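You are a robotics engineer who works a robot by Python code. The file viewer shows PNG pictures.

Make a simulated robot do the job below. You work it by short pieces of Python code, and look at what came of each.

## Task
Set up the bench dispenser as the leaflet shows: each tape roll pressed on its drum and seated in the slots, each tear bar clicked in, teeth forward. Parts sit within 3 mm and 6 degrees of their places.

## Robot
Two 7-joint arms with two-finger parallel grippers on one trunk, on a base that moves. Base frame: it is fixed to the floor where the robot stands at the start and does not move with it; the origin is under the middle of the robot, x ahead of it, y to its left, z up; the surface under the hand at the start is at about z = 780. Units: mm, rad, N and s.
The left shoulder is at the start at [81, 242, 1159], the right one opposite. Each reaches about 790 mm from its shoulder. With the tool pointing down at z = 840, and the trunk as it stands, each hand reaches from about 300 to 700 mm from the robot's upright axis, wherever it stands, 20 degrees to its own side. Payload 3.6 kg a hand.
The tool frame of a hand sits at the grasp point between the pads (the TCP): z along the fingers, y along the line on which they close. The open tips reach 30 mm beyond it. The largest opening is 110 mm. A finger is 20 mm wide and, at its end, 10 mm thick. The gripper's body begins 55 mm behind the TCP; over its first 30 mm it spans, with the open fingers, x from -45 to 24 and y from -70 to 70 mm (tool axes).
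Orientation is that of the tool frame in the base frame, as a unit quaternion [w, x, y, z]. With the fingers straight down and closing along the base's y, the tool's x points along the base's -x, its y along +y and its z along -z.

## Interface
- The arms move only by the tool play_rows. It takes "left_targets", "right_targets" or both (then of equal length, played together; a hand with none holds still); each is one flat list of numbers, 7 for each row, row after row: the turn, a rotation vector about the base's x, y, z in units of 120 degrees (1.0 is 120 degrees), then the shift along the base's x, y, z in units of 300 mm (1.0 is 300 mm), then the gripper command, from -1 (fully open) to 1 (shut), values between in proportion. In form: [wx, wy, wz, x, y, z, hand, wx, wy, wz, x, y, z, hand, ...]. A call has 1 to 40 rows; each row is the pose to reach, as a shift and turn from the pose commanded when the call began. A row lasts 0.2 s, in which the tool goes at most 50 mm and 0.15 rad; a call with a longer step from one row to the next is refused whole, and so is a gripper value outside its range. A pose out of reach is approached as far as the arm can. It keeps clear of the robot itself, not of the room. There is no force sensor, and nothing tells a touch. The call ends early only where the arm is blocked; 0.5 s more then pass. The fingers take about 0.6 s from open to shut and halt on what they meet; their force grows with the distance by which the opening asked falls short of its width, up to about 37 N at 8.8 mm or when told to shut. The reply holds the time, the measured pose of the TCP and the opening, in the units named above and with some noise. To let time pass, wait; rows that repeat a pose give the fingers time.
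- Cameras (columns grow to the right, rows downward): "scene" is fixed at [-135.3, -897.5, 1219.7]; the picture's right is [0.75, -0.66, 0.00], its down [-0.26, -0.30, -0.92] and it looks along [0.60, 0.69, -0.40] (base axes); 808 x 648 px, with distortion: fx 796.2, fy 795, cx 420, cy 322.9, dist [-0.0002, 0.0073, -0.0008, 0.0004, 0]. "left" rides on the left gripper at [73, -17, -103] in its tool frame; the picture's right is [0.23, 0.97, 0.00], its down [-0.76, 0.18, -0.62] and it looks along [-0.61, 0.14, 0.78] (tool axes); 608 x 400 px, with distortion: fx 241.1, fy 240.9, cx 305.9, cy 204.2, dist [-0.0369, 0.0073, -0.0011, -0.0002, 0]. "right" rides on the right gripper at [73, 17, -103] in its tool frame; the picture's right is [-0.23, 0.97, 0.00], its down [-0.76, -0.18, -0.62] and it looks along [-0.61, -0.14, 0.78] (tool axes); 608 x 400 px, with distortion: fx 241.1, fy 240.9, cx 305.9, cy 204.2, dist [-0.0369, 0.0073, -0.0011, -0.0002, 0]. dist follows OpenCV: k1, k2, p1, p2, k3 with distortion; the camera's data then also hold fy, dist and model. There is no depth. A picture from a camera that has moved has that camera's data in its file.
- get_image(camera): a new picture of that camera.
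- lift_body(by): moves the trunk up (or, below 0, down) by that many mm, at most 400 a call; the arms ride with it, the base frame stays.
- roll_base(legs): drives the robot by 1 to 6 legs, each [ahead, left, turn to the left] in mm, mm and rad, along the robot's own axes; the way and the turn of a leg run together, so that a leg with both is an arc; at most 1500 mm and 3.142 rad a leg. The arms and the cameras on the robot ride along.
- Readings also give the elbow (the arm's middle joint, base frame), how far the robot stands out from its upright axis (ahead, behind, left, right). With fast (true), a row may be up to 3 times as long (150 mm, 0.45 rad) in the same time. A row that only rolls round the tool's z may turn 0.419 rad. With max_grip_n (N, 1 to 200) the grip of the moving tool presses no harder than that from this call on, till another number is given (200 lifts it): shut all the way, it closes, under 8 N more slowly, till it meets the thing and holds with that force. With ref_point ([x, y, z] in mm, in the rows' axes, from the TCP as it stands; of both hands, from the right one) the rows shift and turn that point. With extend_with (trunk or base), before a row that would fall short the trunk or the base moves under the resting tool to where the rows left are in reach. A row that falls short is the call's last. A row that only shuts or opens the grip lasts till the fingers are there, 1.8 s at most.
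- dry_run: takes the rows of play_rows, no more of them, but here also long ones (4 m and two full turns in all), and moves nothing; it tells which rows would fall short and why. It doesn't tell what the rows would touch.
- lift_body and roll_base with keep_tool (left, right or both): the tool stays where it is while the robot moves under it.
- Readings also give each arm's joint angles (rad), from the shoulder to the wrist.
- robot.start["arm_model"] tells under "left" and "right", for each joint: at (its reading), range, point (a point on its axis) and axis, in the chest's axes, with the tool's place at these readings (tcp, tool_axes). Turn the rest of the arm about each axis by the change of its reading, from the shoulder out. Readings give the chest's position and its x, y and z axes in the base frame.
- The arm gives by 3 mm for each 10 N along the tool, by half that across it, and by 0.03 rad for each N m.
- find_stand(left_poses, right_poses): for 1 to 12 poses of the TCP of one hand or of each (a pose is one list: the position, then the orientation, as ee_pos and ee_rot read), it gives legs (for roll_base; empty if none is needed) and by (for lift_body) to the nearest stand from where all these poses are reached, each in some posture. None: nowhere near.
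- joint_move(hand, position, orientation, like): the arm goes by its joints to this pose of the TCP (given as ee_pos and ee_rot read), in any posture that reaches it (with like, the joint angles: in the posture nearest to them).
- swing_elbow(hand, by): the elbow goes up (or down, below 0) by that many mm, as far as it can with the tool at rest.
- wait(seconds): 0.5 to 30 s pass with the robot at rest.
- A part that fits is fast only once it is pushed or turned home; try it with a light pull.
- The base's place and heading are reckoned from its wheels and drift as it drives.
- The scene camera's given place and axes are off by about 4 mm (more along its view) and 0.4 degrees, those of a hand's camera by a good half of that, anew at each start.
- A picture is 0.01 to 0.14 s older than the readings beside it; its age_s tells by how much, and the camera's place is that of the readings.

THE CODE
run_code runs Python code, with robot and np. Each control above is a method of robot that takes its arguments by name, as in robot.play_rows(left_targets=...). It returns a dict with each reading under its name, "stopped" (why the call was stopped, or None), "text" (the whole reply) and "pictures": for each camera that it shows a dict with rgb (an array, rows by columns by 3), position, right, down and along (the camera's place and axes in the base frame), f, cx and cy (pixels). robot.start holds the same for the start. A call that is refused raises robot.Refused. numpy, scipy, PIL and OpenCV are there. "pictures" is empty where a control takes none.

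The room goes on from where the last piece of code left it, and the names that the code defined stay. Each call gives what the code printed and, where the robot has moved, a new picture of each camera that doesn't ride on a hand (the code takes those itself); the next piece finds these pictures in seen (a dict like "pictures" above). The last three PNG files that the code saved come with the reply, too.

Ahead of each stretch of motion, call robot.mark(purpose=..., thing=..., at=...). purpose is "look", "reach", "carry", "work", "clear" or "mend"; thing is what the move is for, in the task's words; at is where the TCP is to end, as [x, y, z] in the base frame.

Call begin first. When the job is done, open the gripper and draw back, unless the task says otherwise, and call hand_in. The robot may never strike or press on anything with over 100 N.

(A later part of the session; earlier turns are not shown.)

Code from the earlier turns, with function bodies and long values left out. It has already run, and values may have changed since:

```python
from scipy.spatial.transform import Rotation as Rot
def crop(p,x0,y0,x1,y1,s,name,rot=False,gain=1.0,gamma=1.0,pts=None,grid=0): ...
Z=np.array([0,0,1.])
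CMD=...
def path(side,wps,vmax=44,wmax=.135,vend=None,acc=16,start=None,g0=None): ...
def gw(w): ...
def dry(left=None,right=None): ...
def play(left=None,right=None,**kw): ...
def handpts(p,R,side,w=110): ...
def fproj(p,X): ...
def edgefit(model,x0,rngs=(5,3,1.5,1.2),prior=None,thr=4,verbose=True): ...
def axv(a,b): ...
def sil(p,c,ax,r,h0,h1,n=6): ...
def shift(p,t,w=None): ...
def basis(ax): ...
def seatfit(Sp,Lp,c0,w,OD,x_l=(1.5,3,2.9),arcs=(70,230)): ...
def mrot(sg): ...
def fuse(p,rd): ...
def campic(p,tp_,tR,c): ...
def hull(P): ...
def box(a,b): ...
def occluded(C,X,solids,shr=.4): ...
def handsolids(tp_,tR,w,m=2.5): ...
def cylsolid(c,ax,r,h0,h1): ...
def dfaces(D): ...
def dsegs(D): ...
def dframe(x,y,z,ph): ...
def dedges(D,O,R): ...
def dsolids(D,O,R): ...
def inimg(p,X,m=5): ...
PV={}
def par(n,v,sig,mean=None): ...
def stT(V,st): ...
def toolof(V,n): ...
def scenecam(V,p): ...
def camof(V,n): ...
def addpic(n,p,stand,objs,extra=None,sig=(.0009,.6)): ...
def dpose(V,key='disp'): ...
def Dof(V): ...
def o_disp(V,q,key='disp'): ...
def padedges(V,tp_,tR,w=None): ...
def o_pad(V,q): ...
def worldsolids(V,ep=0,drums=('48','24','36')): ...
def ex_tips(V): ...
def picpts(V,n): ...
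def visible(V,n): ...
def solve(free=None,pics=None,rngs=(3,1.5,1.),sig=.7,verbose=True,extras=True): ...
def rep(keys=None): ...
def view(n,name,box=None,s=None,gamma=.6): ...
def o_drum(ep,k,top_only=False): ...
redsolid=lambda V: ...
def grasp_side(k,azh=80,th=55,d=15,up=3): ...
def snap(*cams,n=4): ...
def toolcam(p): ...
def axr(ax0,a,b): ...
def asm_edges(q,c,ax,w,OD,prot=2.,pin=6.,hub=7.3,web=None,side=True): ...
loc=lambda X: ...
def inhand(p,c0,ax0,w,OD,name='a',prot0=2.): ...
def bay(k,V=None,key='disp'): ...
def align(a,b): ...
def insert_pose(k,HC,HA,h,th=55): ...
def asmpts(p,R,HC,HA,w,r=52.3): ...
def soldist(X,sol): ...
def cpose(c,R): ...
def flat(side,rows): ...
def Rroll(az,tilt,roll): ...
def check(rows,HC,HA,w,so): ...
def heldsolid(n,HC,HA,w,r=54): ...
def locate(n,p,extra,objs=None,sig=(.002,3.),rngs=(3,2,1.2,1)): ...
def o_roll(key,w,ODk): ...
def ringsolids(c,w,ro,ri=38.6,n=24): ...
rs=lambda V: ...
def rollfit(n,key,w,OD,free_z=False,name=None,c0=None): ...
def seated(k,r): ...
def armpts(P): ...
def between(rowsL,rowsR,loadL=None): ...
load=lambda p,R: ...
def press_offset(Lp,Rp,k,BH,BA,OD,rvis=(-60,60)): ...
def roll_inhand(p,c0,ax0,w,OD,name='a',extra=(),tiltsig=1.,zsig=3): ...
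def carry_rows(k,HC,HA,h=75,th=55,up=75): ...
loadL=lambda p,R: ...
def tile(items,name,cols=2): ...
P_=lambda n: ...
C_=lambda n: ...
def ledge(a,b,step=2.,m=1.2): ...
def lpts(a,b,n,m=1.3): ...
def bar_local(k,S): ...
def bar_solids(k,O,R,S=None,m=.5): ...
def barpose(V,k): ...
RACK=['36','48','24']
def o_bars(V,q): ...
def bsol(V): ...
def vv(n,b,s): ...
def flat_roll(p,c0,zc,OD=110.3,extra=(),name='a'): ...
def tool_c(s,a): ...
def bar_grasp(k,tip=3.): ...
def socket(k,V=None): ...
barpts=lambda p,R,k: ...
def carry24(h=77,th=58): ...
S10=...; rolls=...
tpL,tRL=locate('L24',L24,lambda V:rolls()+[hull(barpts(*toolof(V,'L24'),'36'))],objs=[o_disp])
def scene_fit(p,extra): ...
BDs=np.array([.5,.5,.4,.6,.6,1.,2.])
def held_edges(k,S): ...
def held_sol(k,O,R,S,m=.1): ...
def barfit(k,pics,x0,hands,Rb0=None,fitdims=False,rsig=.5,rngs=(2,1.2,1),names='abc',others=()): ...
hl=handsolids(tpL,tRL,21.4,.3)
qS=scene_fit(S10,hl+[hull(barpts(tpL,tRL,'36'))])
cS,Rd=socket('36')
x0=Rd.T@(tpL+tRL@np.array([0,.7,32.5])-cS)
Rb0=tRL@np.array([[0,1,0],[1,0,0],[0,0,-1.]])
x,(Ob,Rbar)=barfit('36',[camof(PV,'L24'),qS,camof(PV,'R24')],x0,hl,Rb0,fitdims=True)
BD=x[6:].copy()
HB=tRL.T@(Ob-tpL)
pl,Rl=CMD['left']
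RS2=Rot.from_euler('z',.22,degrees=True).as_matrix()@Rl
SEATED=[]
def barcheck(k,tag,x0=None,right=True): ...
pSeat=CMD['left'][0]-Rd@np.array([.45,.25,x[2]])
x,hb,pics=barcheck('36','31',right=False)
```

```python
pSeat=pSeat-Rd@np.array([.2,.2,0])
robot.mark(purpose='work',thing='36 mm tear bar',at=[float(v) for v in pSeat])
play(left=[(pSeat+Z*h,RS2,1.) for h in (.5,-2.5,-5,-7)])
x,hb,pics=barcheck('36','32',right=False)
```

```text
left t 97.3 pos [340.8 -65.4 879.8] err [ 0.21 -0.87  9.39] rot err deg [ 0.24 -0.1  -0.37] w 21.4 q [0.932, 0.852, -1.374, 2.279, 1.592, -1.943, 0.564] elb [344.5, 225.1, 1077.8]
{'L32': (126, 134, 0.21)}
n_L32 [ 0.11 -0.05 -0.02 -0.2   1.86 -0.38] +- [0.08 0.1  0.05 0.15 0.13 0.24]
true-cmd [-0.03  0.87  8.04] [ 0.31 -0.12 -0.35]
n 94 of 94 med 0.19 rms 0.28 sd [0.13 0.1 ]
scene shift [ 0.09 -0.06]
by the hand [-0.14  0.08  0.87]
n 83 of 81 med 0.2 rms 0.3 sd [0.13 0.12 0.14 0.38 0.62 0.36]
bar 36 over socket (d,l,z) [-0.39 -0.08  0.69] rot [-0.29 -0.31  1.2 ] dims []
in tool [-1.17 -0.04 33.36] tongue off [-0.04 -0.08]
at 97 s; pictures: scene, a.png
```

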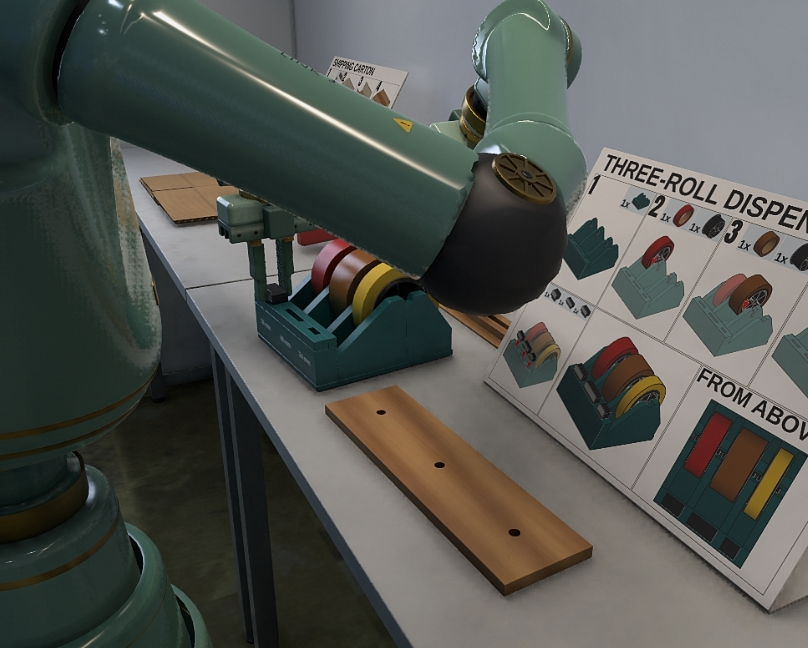

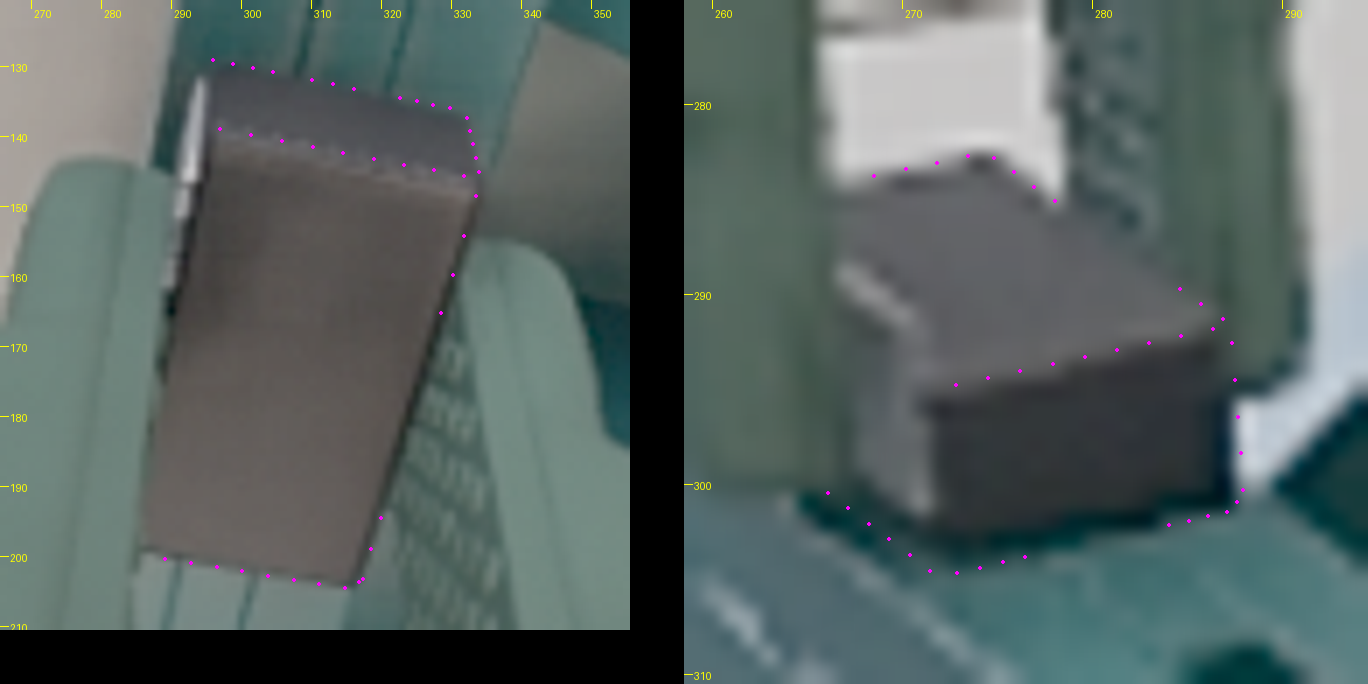

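```python
robot.mark(purpose='work',thing='36 mm tear bar',at=[float(v) for v in pSeat+Z*3.3])
play(left=[(pSeat+Z*h,RS2,1.) for h in (-2,1.5,3.3)])
x,hb,pics2=barcheck('36','33',right=False)
```

```text
left t 98.2 pos [340.8 -65.4 879.8] err [ 0.21 -0.87 -0.91] rot err deg [ 0.15 -0.17 -0.37] w 21.4 q [0.934, 0.855, -1.377, 2.29, 1.587, -1.946, 0.574] elb [341.6, 223.7, 1079.7]
{'L33': (125, 134, 0.23)}
n_L33 [ 0.13 -0.08 -0.02 -0.07  1.33 -0.52] +- [0.09 0.09 0.05 0.16 0.13 0.23]
true-cmd [ 0.02  0.84 -2.26] [ 0.27 -0.26 -0.32]
n 94 of 94 med 0.18 rms 0.28 sd [0.13 0.1 ]
scene shift [ 0.09 -0.07]
by the hand [-0.    0.04  0.87]
n 82 of 79 med 0.21 rms 0.34 sd [0.16 0.11 0.14 0.4  0.67 0.31]
bar 36 over socket (d,l,z) [-0.01 -0.11  0.71] rot [-0.24  0.08  0.11] dims []
in tool [-1.16  0.2  33.34] tongue off [ 0.35 -0.11]
at 98 s; pictures: scene, a.png
```

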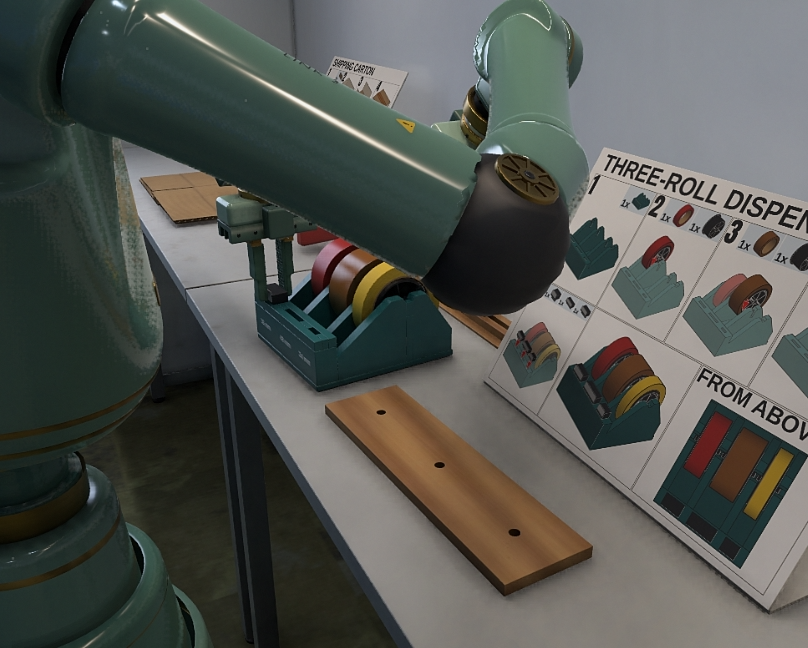

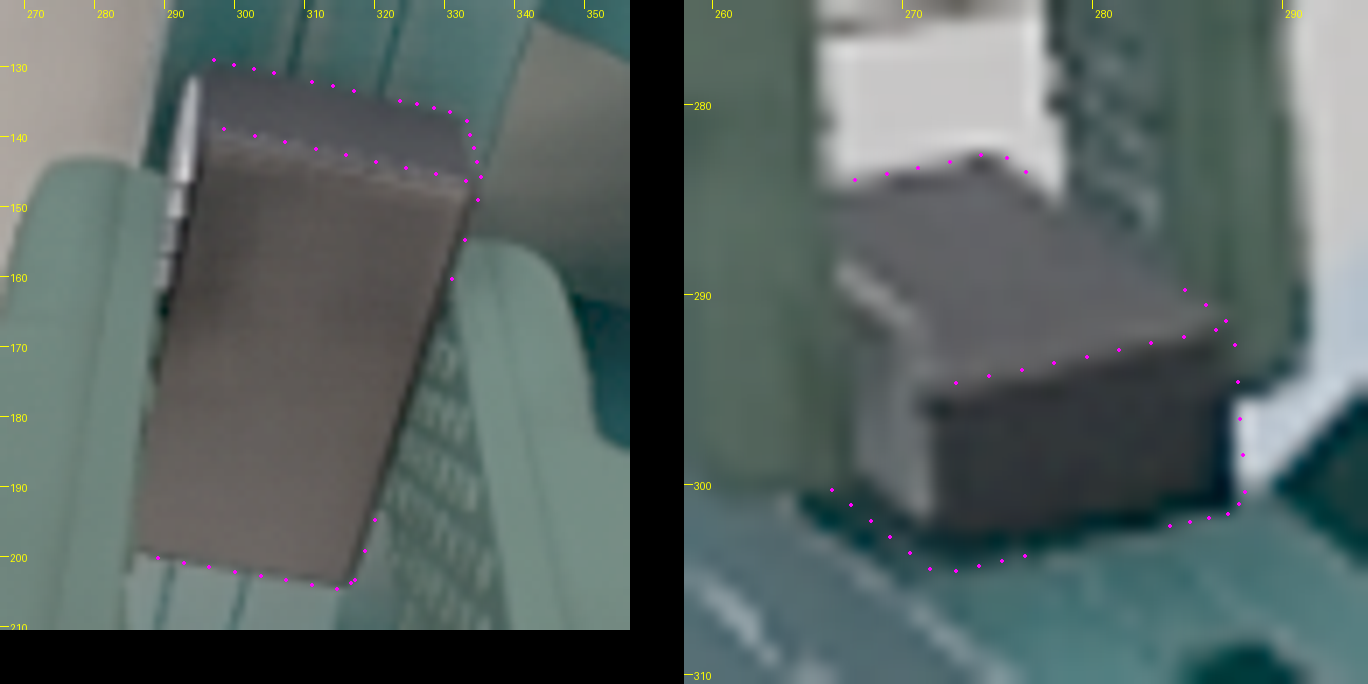

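```python
SEATED.append('36');RACK.remove('36')
def allsol(): return worldsolids(PV,1,())+rolls()+[s for kk in SEATED for s in held_sol(kk,*socket(kk),BD)]
def leave_rows(pSeat,Rs,knext):
    pB,RB=bar_grasp(knext);pBh=pB+Z*36
    p1=pSeat+Z*1.2
    up=pSeat+Z*48;over=np.array([405,(pSeat[1]*3+pB[1])/4,975.]);far=np.array([545,(pSeat[1]+pB[1]*4)/5,965.])
    rows=[(p1,Rs,gw(30)),(p1+Z*2,Rs,gw(36))]+path('left',[(up,Rs,gw(38)),(over,Rs,gw(40)),(far,RB,gw(42)),(pBh+Z*30,RB,gw(42)),(pBh,RB,gw(42))],start=(p1+Z*2,Rs),g0=gw(36),vend=10,acc=16)
    return rows,pB,RB,pBh
rows,pB,RB,pBh=leave_rows(pSeat,RS2,'48')
so=allsol()
print(len(rows),[round(float(soldist(handpts(p,R,'left',55*(1-g)),so))) for p,R,g in rows],min(between(rows,[(*CMD['right'],-1.)])))
d=dry(left=rows);print(d)
if d.startswith('every'):
    robot.mark(purpose='clear',thing='36 mm tear bar',at=[float(v) for v in rows[4][0]])
    play(left=rows[:2])
    robot.mark(purpose='reach',thing='48 mm tear bar',at=[float(v) for v in pB])
    play(left=rows[2:])
    L34,S11=snap('left','scene')
    addpic('L34',L34,'C',[o_bars],bsol,sig=(.002,3.));solve(free=['n_L34'],pics=['L34'],rngs=(4,2,1.2,1),extras=False);rep(['n_L34'])
    tp_,tR=toolof(PV,'L34');print('true-cmd',tp_-pBh,np.degrees(Rot.from_matrix(tR@RB.T).as_rotvec()))
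    view('L34','a',box=(200,0,420,260));crop(S11,235,235,345,345,10,'b',gamma=.55,grid=10)
```

```text
14 [2, 5, 5, 34, 29, 39, 38, 34, 46, 52, 62, 74, 64, 57] 102
every row is in reach
left t 98.8 pos [340.5 -65.1 879.7] err [-0.09 -0.57 -0.91] rot err deg [-0.32  0.02 -0.37] w 36.5 q [0.935, 0.859, -1.374, 2.292, 1.593, -1.939, 0.569] elb [343.2, 222.7, 1079.7]
left t 101.6 pos [ 601.5 -175.9  863.6] err [-0.05 -1.31 -0.82] rot err deg [-0.16  0.02 -0.04] w 41.7 q [1.18, 0.222, -1.126, 0.895, 1.564, -1.805, -0.391] elb [399.2, 27.4, 1090.7]
{'L34': (95, 106, 0.21)}
n_L34 [ 0.    0.01  0.03 -1.44  1.65  2.35] +- [0.11 0.11 0.08 0.15 0.18 0.6 ]
true-cmd [-1.39 -0.48  0.9 ] [-0.26  0.05  0.13]
at 102 s; pictures: scene, a.png, b.png
```

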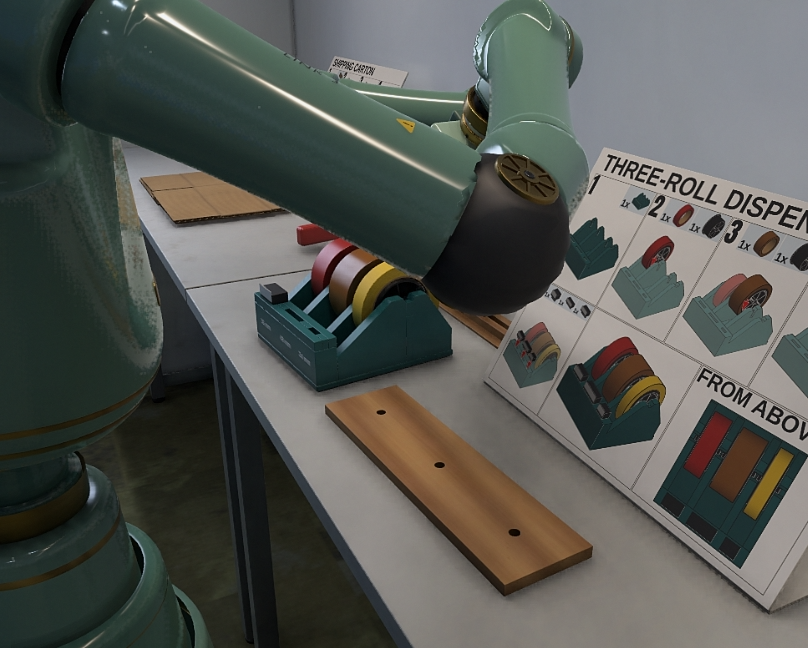

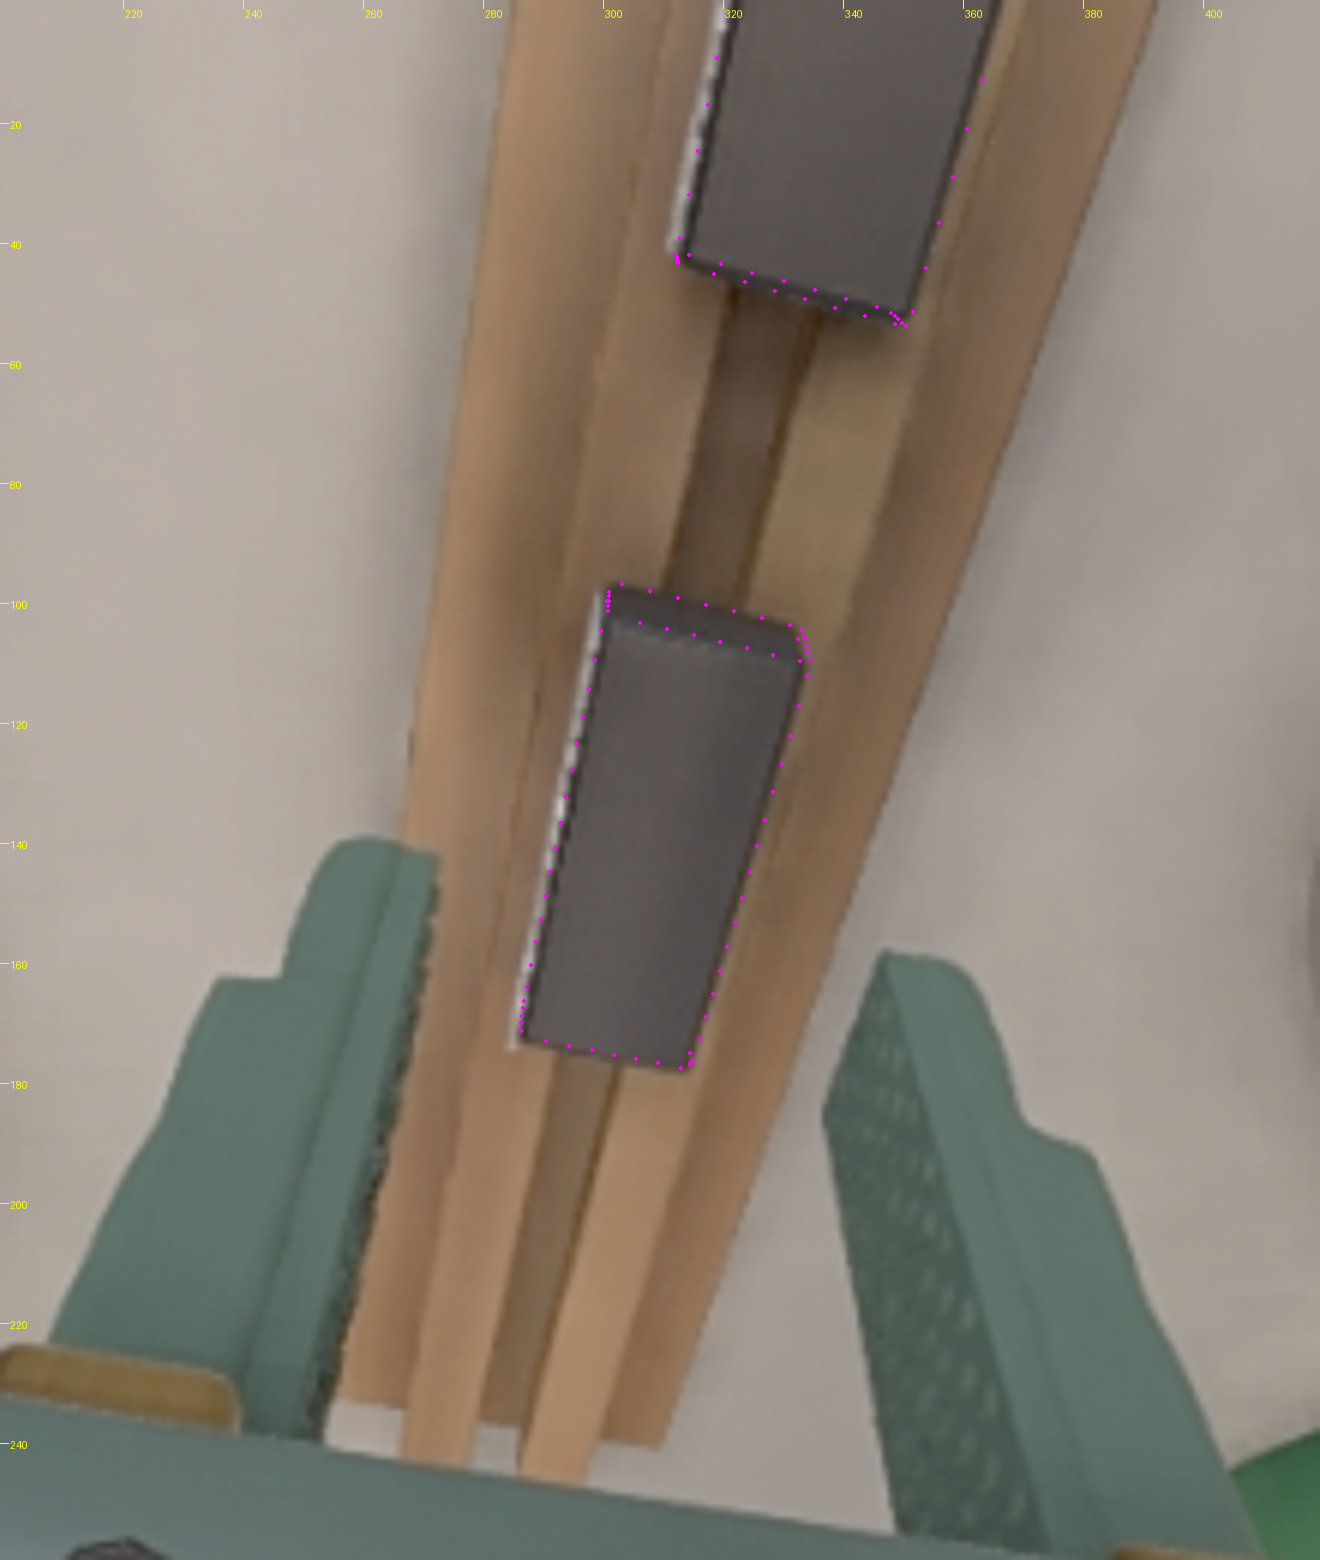

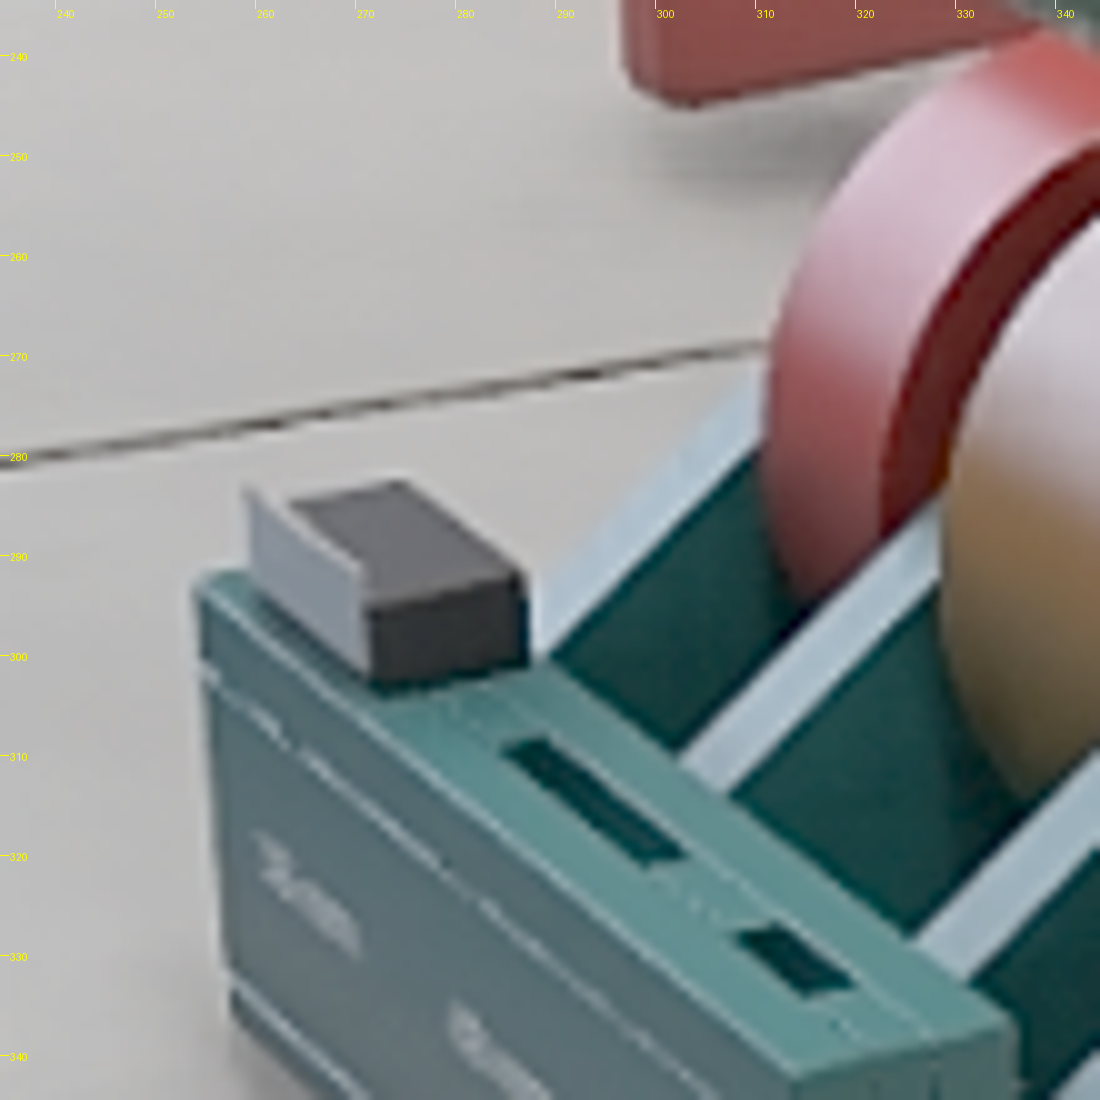

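```python
def pick_rows(pg,RB):
    return path('left',[(pg,RB,gw(32))],vmax=16,acc=12,vend=5)+[(pg,RB,gw(27)),(pg,RB,1.),(pg,RB,1.)]
def carrybar_rows(k,pg,RB,off,h=16):
    cS,Rd=socket(k);ph=cS+Z*(33.2+h)+off
    far=np.array([pg[0]-45,(cS[1]+pg[1]*4)/5,978.]);over=np.array([cS[0]+62,(cS[1]*3+pg[1])/4,985.])
    return path('left',[(pg+Z*60,RB,1.),(far,RB,1.),(over,RS2,1.),(ph+Z*42,RS2,1.),(ph,RS2,1.)],start=(pg,RB),g0=1.,vend=7,acc=14),ph
pg=pB-np.array([-1.3,-.5,.2])
cS36,Rd=socket('36');off36=pSeat-cS36-Z*33.2;print('offset that seated the 36 bar',off36)
r1=pick_rows(pg,RB);r2,ph=carrybar_rows('48',pg,RB,np.array([-.2,-.6,0]))
so=allsol()
print(len(r2),[round(float(soldist(np.vstack([handpts(p,R,'left',22),barpts(p,R,'48')]),so))) for p,R,g in r2],min(between(r2,[(*CMD['right'],-1.)])))
d=dry(left=r1+r2);print(d)
if d.startswith('every'):
    robot.mark(purpose='reach',thing='48 mm tear bar',at=[float(v) for v in pg])
    r=play(left=r1)
    if 19.5<r['left_gripper_width']<23 and not r['stopped']:
        robot.mark(purpose='carry',thing='48 mm tear bar',at=[float(v) for v in ph])
        play(left=r2);RACK.remove('48')
        HB=np.array([-.3,.22,33.2])
        x,hb,pics=barcheck('48','35')
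```

```text
offset that seated the 36 bar [-0.23  0.07 -0.19]
14 [48, 62, 77, 75, 69, 42, 30, 33, 37, 40, 27, 17, 11, 4] 94
every row is in reach
left t 103.5 pos [ 602.6 -176.   828.1] err [-0.25 -1.91 -0.12] rot err deg [-0.12  0.34 -0.04] w 21.5 q [1.152, 0.164, -1.127, 0.744, 1.487, -1.682, -0.518] elb [391.1, 10.4, 1083.9]
left t 106.7 pos [ 332.1 -126.9  893.8] err [ 0.74 -0.55  0.21] rot err deg [ 0.09  0.07 -0.21] w 21.5 q [1.04, 0.641, -1.436, 2.215, 1.695, -2.044, 0.761] elb [371.2, 161.0, 1073.9]
{'L35': (112, 123, 0.25)}
n_L35 [ 0.05 -0.02 -0.04 -0.58  1.56  0.34] +- [0.1  0.1  0.07 0.13 0.15 0.23]
true-cmd [ 1.    1.46 -0.23] [ 0.08  0.02 -0.18]
n 76 of 77 med 0.19 rms 0.37 sd [0.15 0.12]
scene shift [ 0.02 -0.01]
by the hand [ 0.86  0.71 15.77]
n 135 of 163 med 0.21 rms 0.36 sd [0.09 0.14 0.13 0.32 0.51 0.26]
bar 48 over socket (d,l,z) [ 0.77  0.55 17.09] rot [ 0.06 -0.29 -0.41] dims []
in tool [-0.45  0.13 31.87] tongue off [1.13 0.55]
at 107 s; pictures: scene, a.png
```

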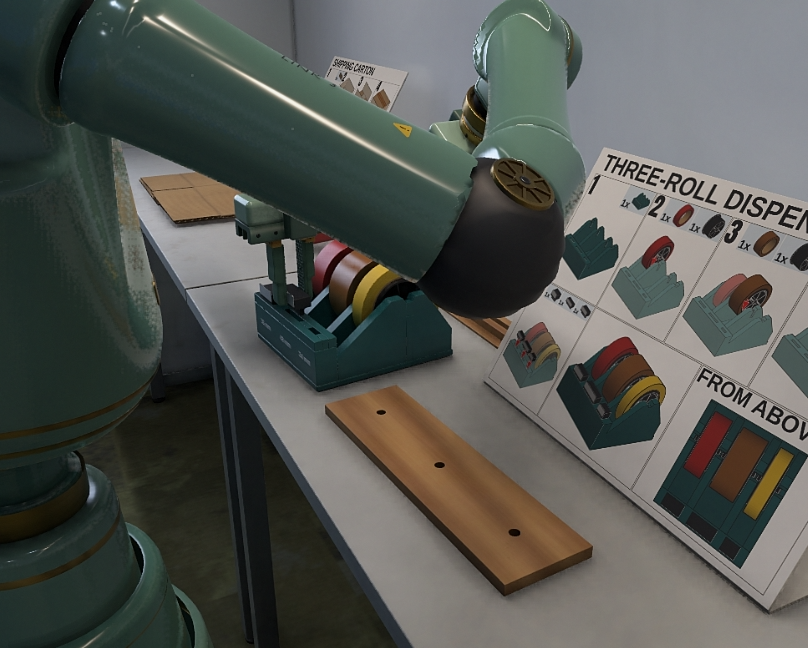

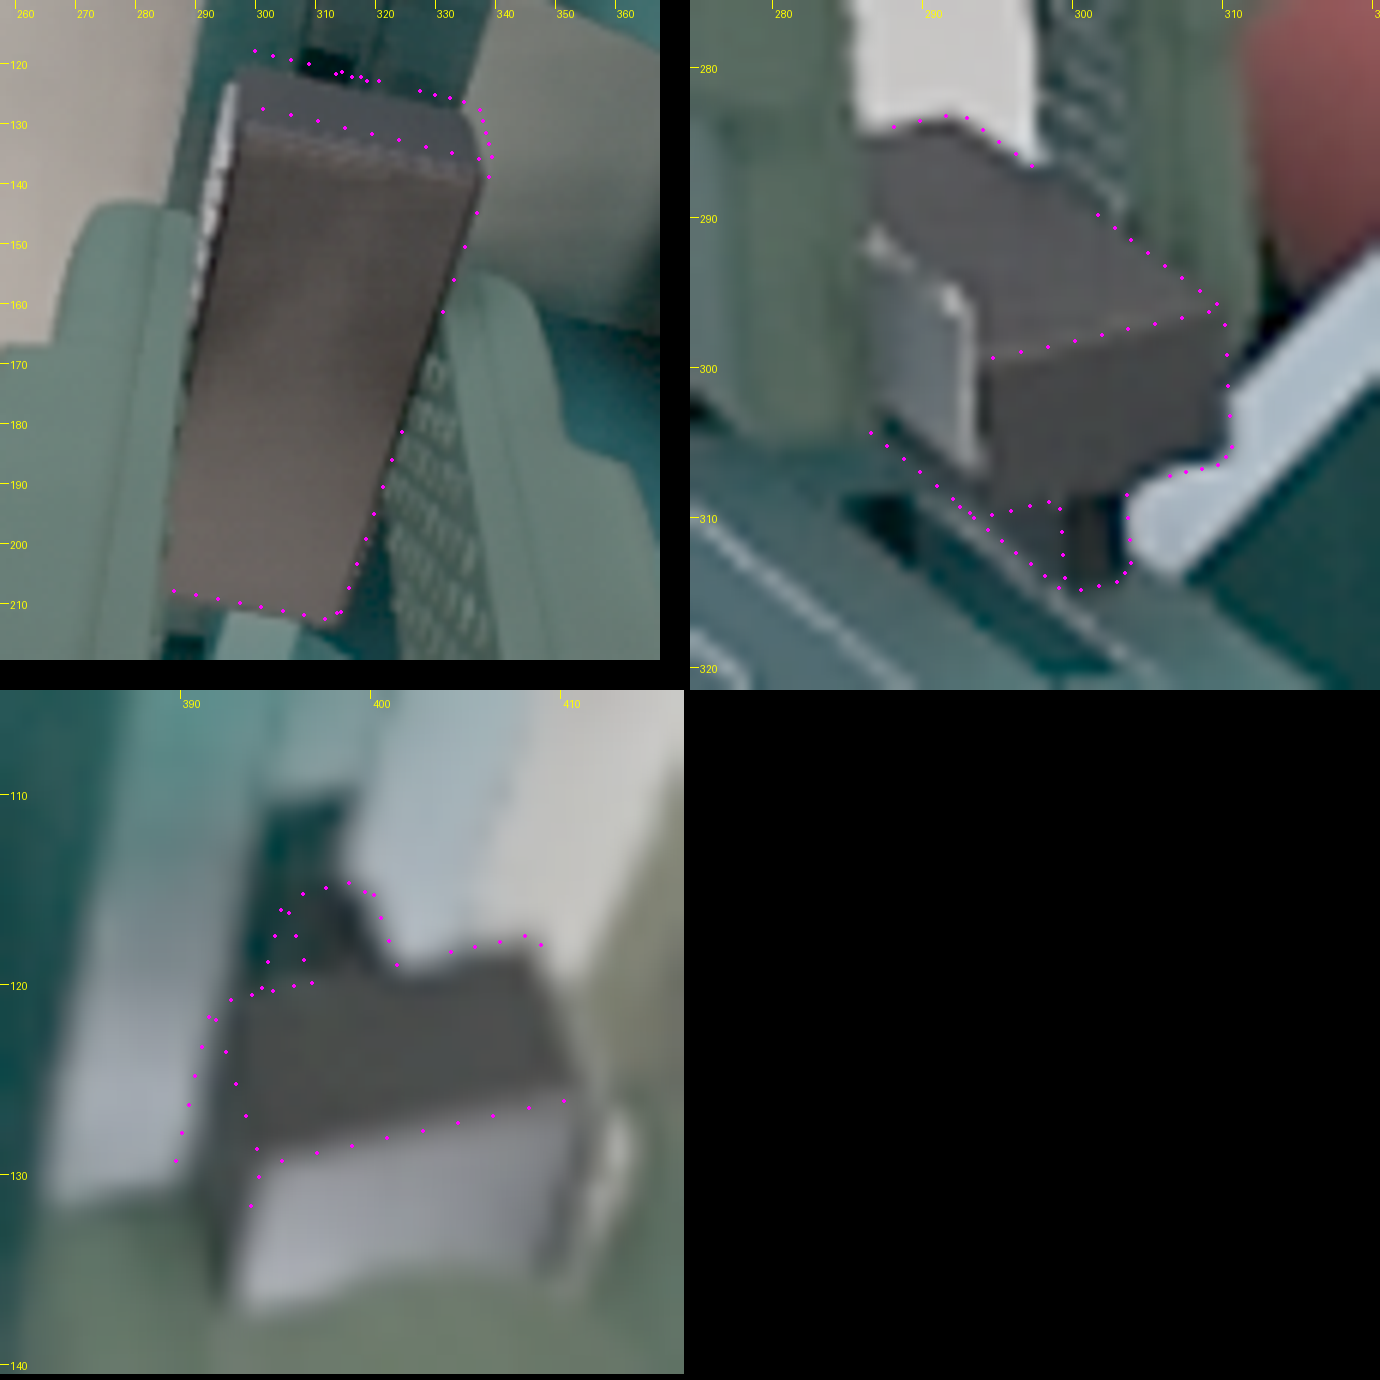

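```python
def barrefit(k,tag,pics,x0,right=True,rngs=(3.5,2,1.2,1)):
    Lp,Rp,Sp=pics;oth=[s for kk in SEATED for s in held_sol(kk,*socket(kk),BD)]
    tp_,tR=toolof(PV,'L'+tag);hl=handsolids(tp_,tR,Lp['w'],.3);big=hl+oth+[hull(barpts(tp_,tR,k))]
    qS=scene_fit(Sp,big)
    x,(Ob,Rbar)=barfit(k,[camof(PV,'L'+tag),qS]+([camof(PV,'R'+tag)] if right else []),np.array(x0,float),hl,tR@np.array([[0,1,0],[1,0,0],[0,0,-1.]]),others=oth,rngs=rngs)
    print('in tool',tR.T@(Ob-tp_),'tongue off',x[:2]+[BD[4],0]);return x,tR.T@(Ob-tp_)
x,hb=barrefit('48','35',pics,[.8,-.7,17.3])
view('L35','b',box=(260,20,560,270))
```

```text
n 76 of 77 med 0.19 rms 0.37 sd [0.15 0.12]
scene shift [ 0.02 -0.01]
n 157 of 162 med 0.24 rms 0.36 sd [0.09 0.09 0.11 0.26 0.45 0.22]
bar 48 over socket (d,l,z) [ 0.48 -0.36 17.53] rot [ 0.34 -0.02  0.1 ] dims []
in tool [-1.37 -0.16 31.44] tongue off [ 0.84 -0.36]
at 107 s; pictures: a.png, b.png
```

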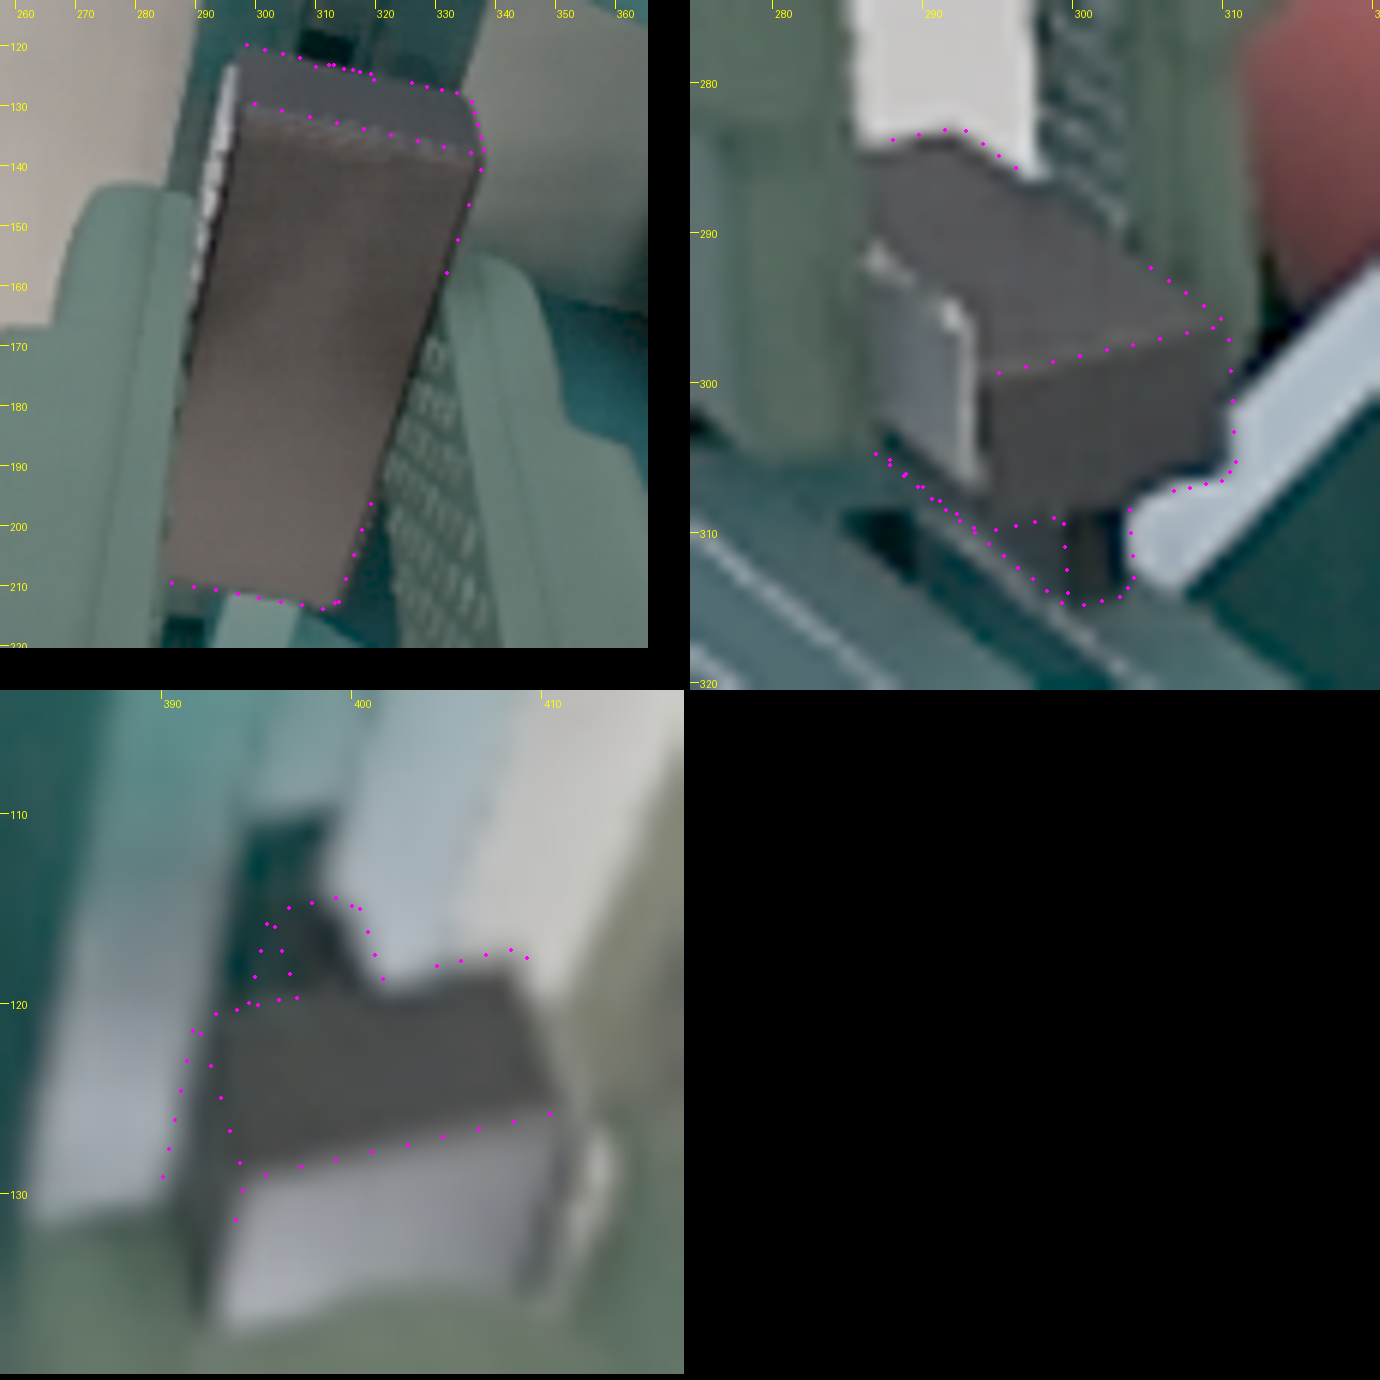

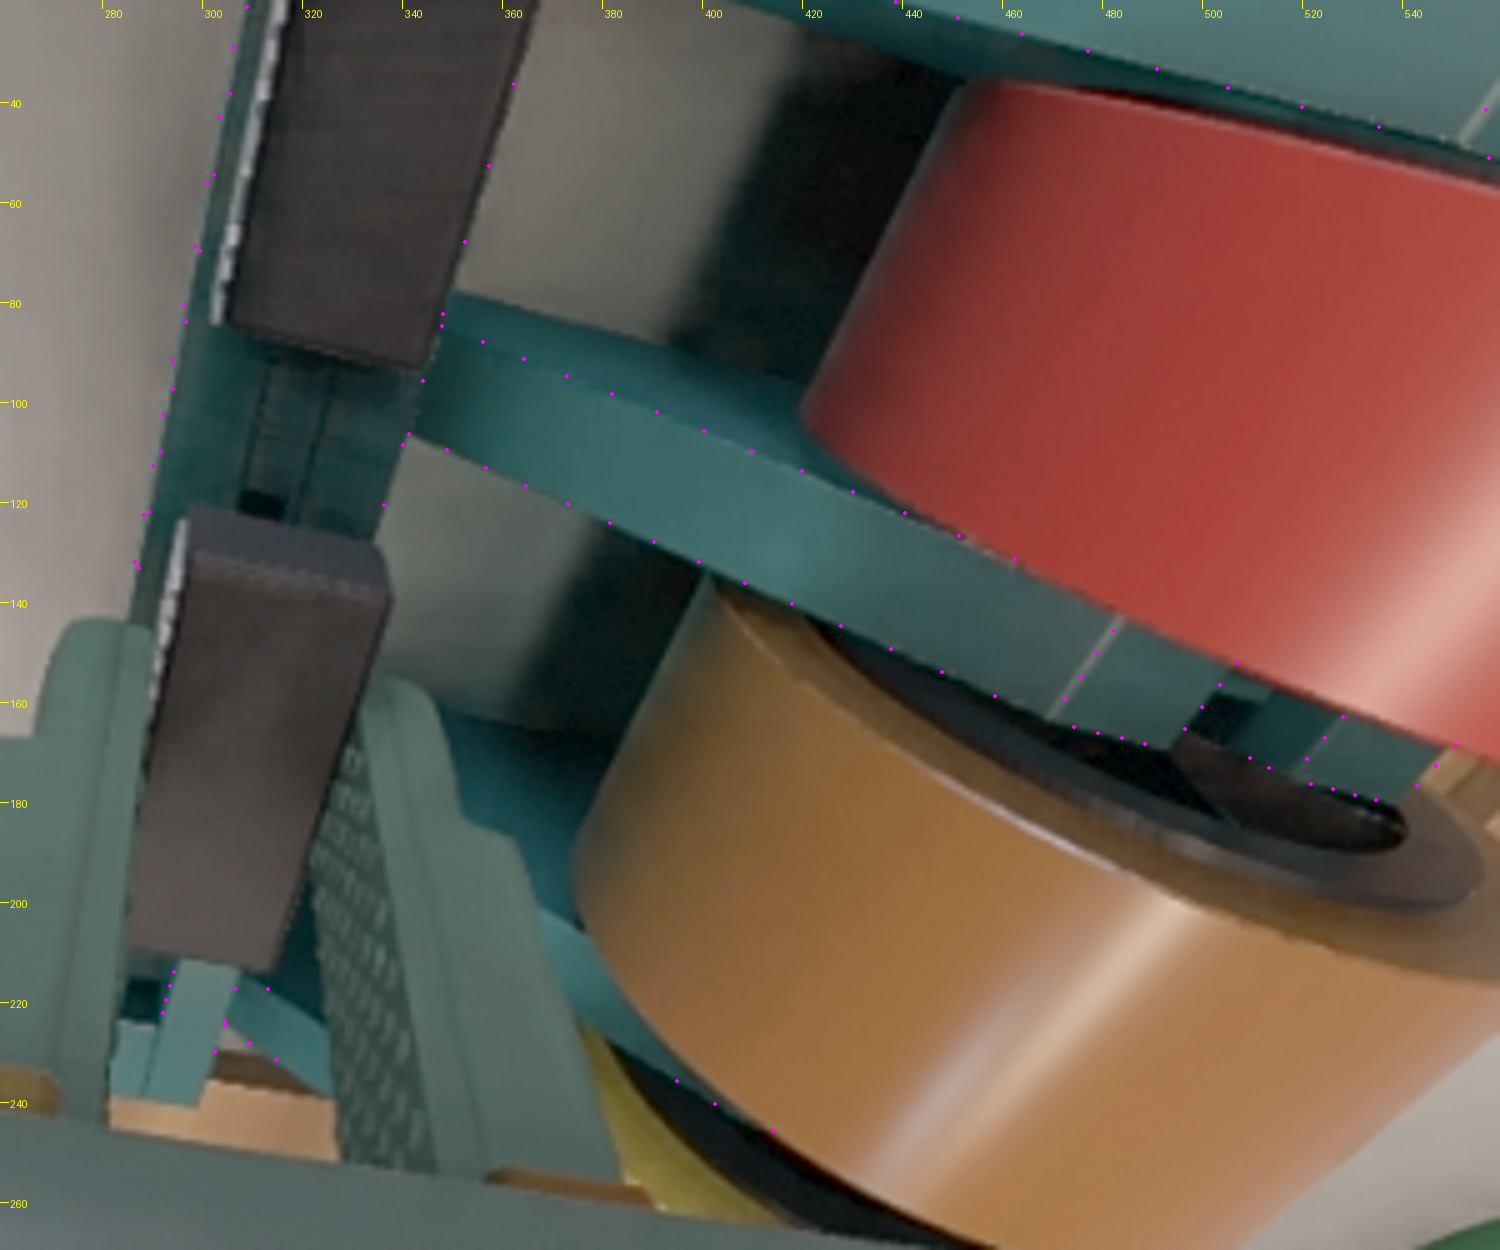

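```python
HB=hb.copy()
pSeat=CMD['left'][0]-Rd@np.array([x[0]+.2,x[1]+.2,x[2]])
robot.mark(purpose='carry',thing='48 mm tear bar',at=[float(v) for v in pSeat])
play(left=[(pSeat+Z*h,RS2,1.) for h in (14.5,11.5,9,6.3,3.8)])
x,hb,pics=barcheck('48','36')
```

```text
left t 107.9 pos [ 331.7 -125.1  880.7] err [0.99 1.   0.83] rot err deg [-0.01 -0.16 -0.37] w 21.5 q [1.005, 0.641, -1.442, 2.196, 1.639, -2.019, 0.731] elb [367.8, 160.5, 1066.7]
{'L36': (101, 107, 0.15)}
n_L36 [ 0.04 -0.   -0.09 -0.36  0.56 -0.87] +- [0.1  0.09 0.07 0.11 0.13 0.18]
true-cmd [ 0.28  1.6  -0.18] [-0.03 -0.14 -0.31]
n 69 of 69 med 0.19 rms 0.36 sd [0.15 0.12]
scene shift [-0.05 -0.09]
by the hand [-0.84 -0.21  3.85]
n 125 of 123 med 0.17 rms 0.32 sd [0.11 0.1  0.12 0.27 0.53 0.18]
bar 48 over socket (d,l,z) [-0.57 -0.12  3.98] rot [ 0.2  -0.53  0.01] dims []
in tool [-1.27  0.11 31.31] tongue off [-0.21 -0.12]
at 108 s; pictures: scene, a.png
```

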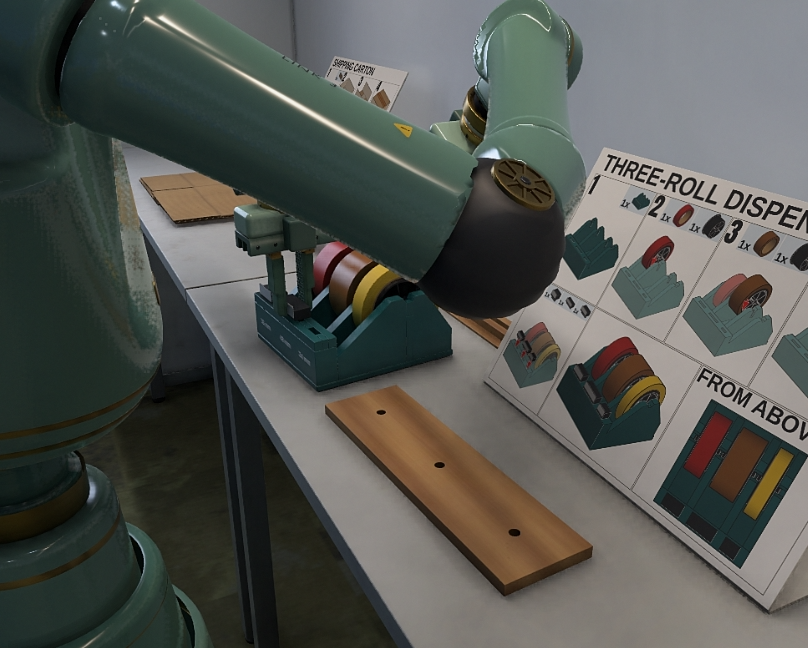

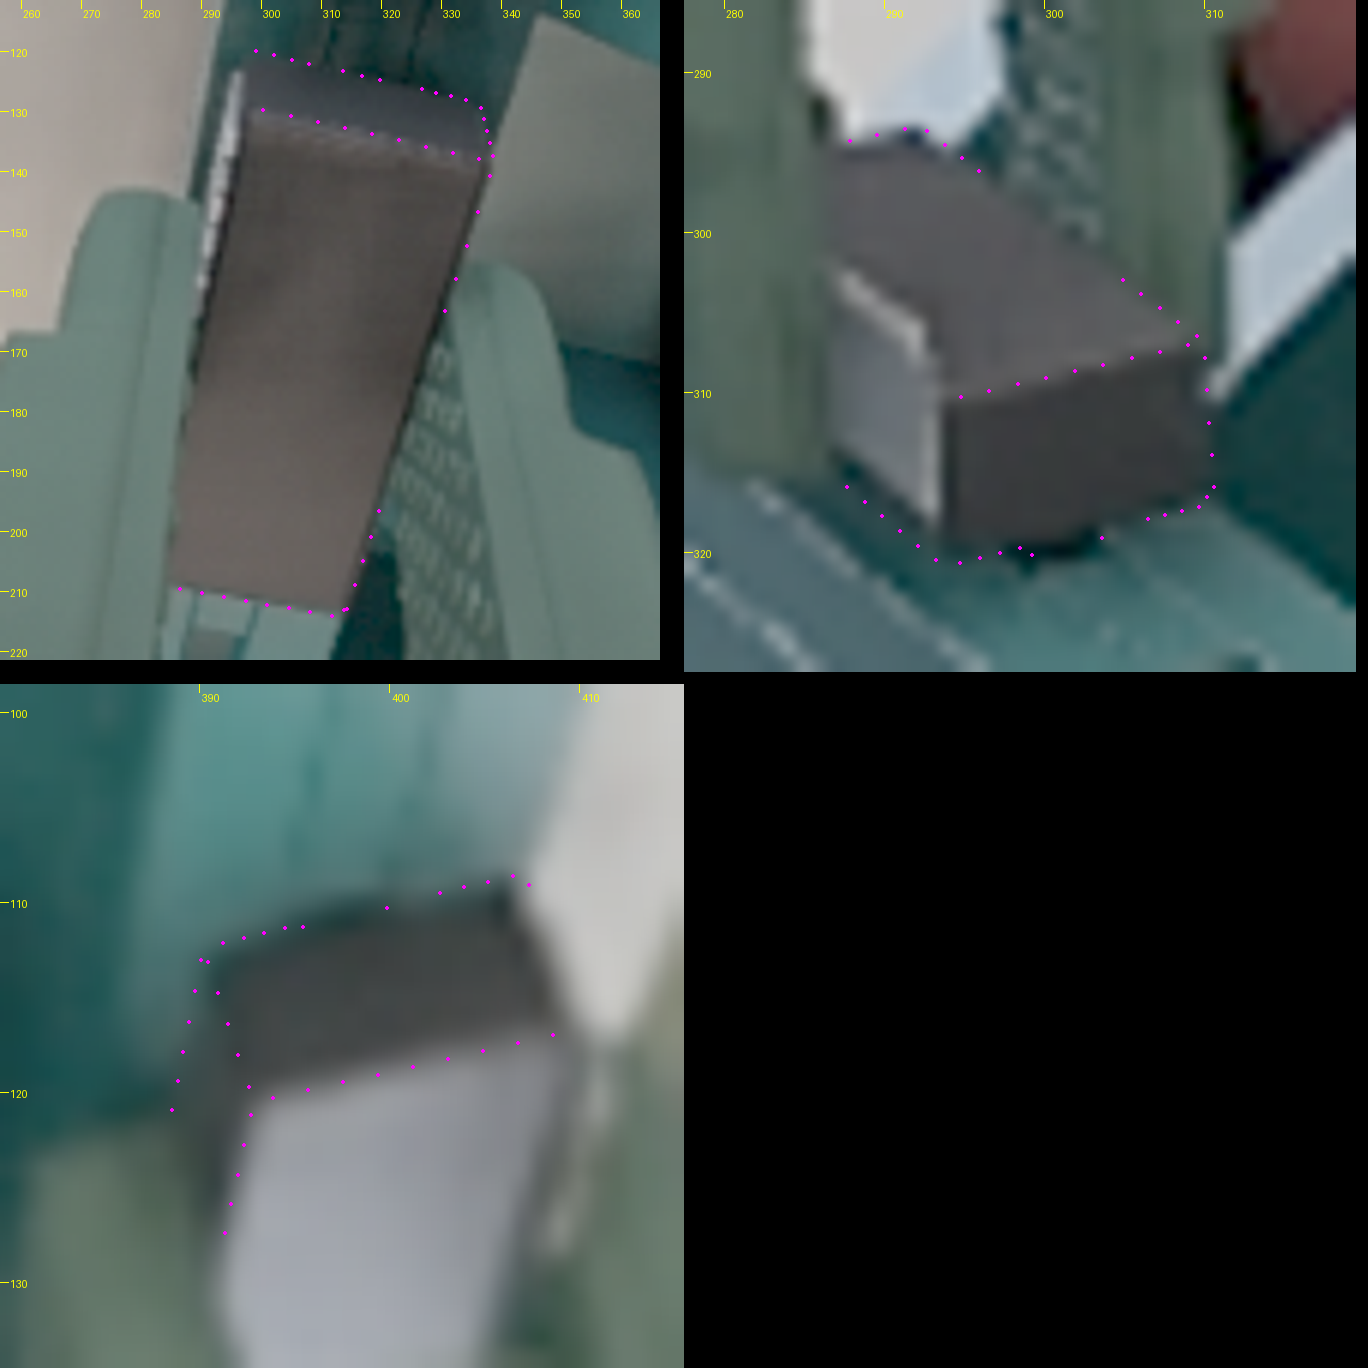

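```python
pSeat=pSeat+Rd[:,0]*.3
robot.mark(purpose='work',thing='48 mm tear bar',at=[float(v) for v in pSeat])
play(left=[(pSeat+Z*h,RS2,1.) for h in (.5,-2.5,-5,-7)])
x,hb,pics=barcheck('48','37')
if x[2]<1.8:
    play(left=[(pSeat+Z*h,RS2,1.) for h in (-2,1.5,3.3)])
    x,hb,pics=barcheck('48','38')
```

```text
left t 108.9 pos [ 331.1 -125.9  877.2] err [0.1  0.24 8.13] rot err deg [-0.09 -0.07 -0.21] w 21.5 q [0.995, 0.639, -1.438, 2.182, 1.625, -2.009, 0.712] elb [362.5, 161.5, 1062.3]
{'L37': (99, 101, 0.18)}
n_L37 [ 0.01 -0.02 -0.05 -0.11  1.15  0.31] +- [0.1  0.09 0.08 0.11 0.13 0.18]
true-cmd [0.54 1.77 7.4 ] [-0.13 -0.13 -0.22]
n 68 of 68 med 0.19 rms 0.35 sd [0.15 0.12]
scene shift [-0.04 -0.11]
by the hand [-0.3  -0.06  0.63]
n 112 of 119 med 0.18 rms 0.31 sd [0.12 0.11 0.12 0.27 0.52 0.19]
bar 48 over socket (d,l,z) [-0.04  0.13  0.76] rot [ 0.13 -0.34  0.14] dims []
in tool [-1.17  0.1  31.31] tongue off [0.32 0.13]
left t 109.8 pos [ 331.1 -126.   877.3] err [ 0.1   0.14 -2.07] rot err deg [-0.09 -0.07 -0.21] w 21.5 q [0.998, 0.642, -1.442, 2.19, 1.627, -2.009, 0.721] elb [364.2, 163.4, 1064.6]
{'L38': (97, 101, 0.18)}
n_L38 [ 0.02 -0.02 -0.04 -0.07  1.2   0.3 ] +- [0.1  0.09 0.08 0.11 0.13 0.18]
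true-cmd [ 0.53  1.78 -2.87] [-0.13 -0.12 -0.19]
n 67 of 68 med 0.2 rms 0.35 sd [0.15 0.13]
scene shift [-0.01 -0.05]
by the hand [-0.32 -0.06  0.67]
n 114 of 119 med 0.2 rms 0.31 sd [0.11 0.11 0.12 0.27 0.49 0.19]
bar 48 over socket (d,l,z) [-0.06  0.08  0.8 ] rot [ 0.06 -0.23 -0.  ] dims []
in tool [-1.23  0.09 31.31] tongue off [0.29 0.08]
at 110 s; pictures: scene, a.png
```

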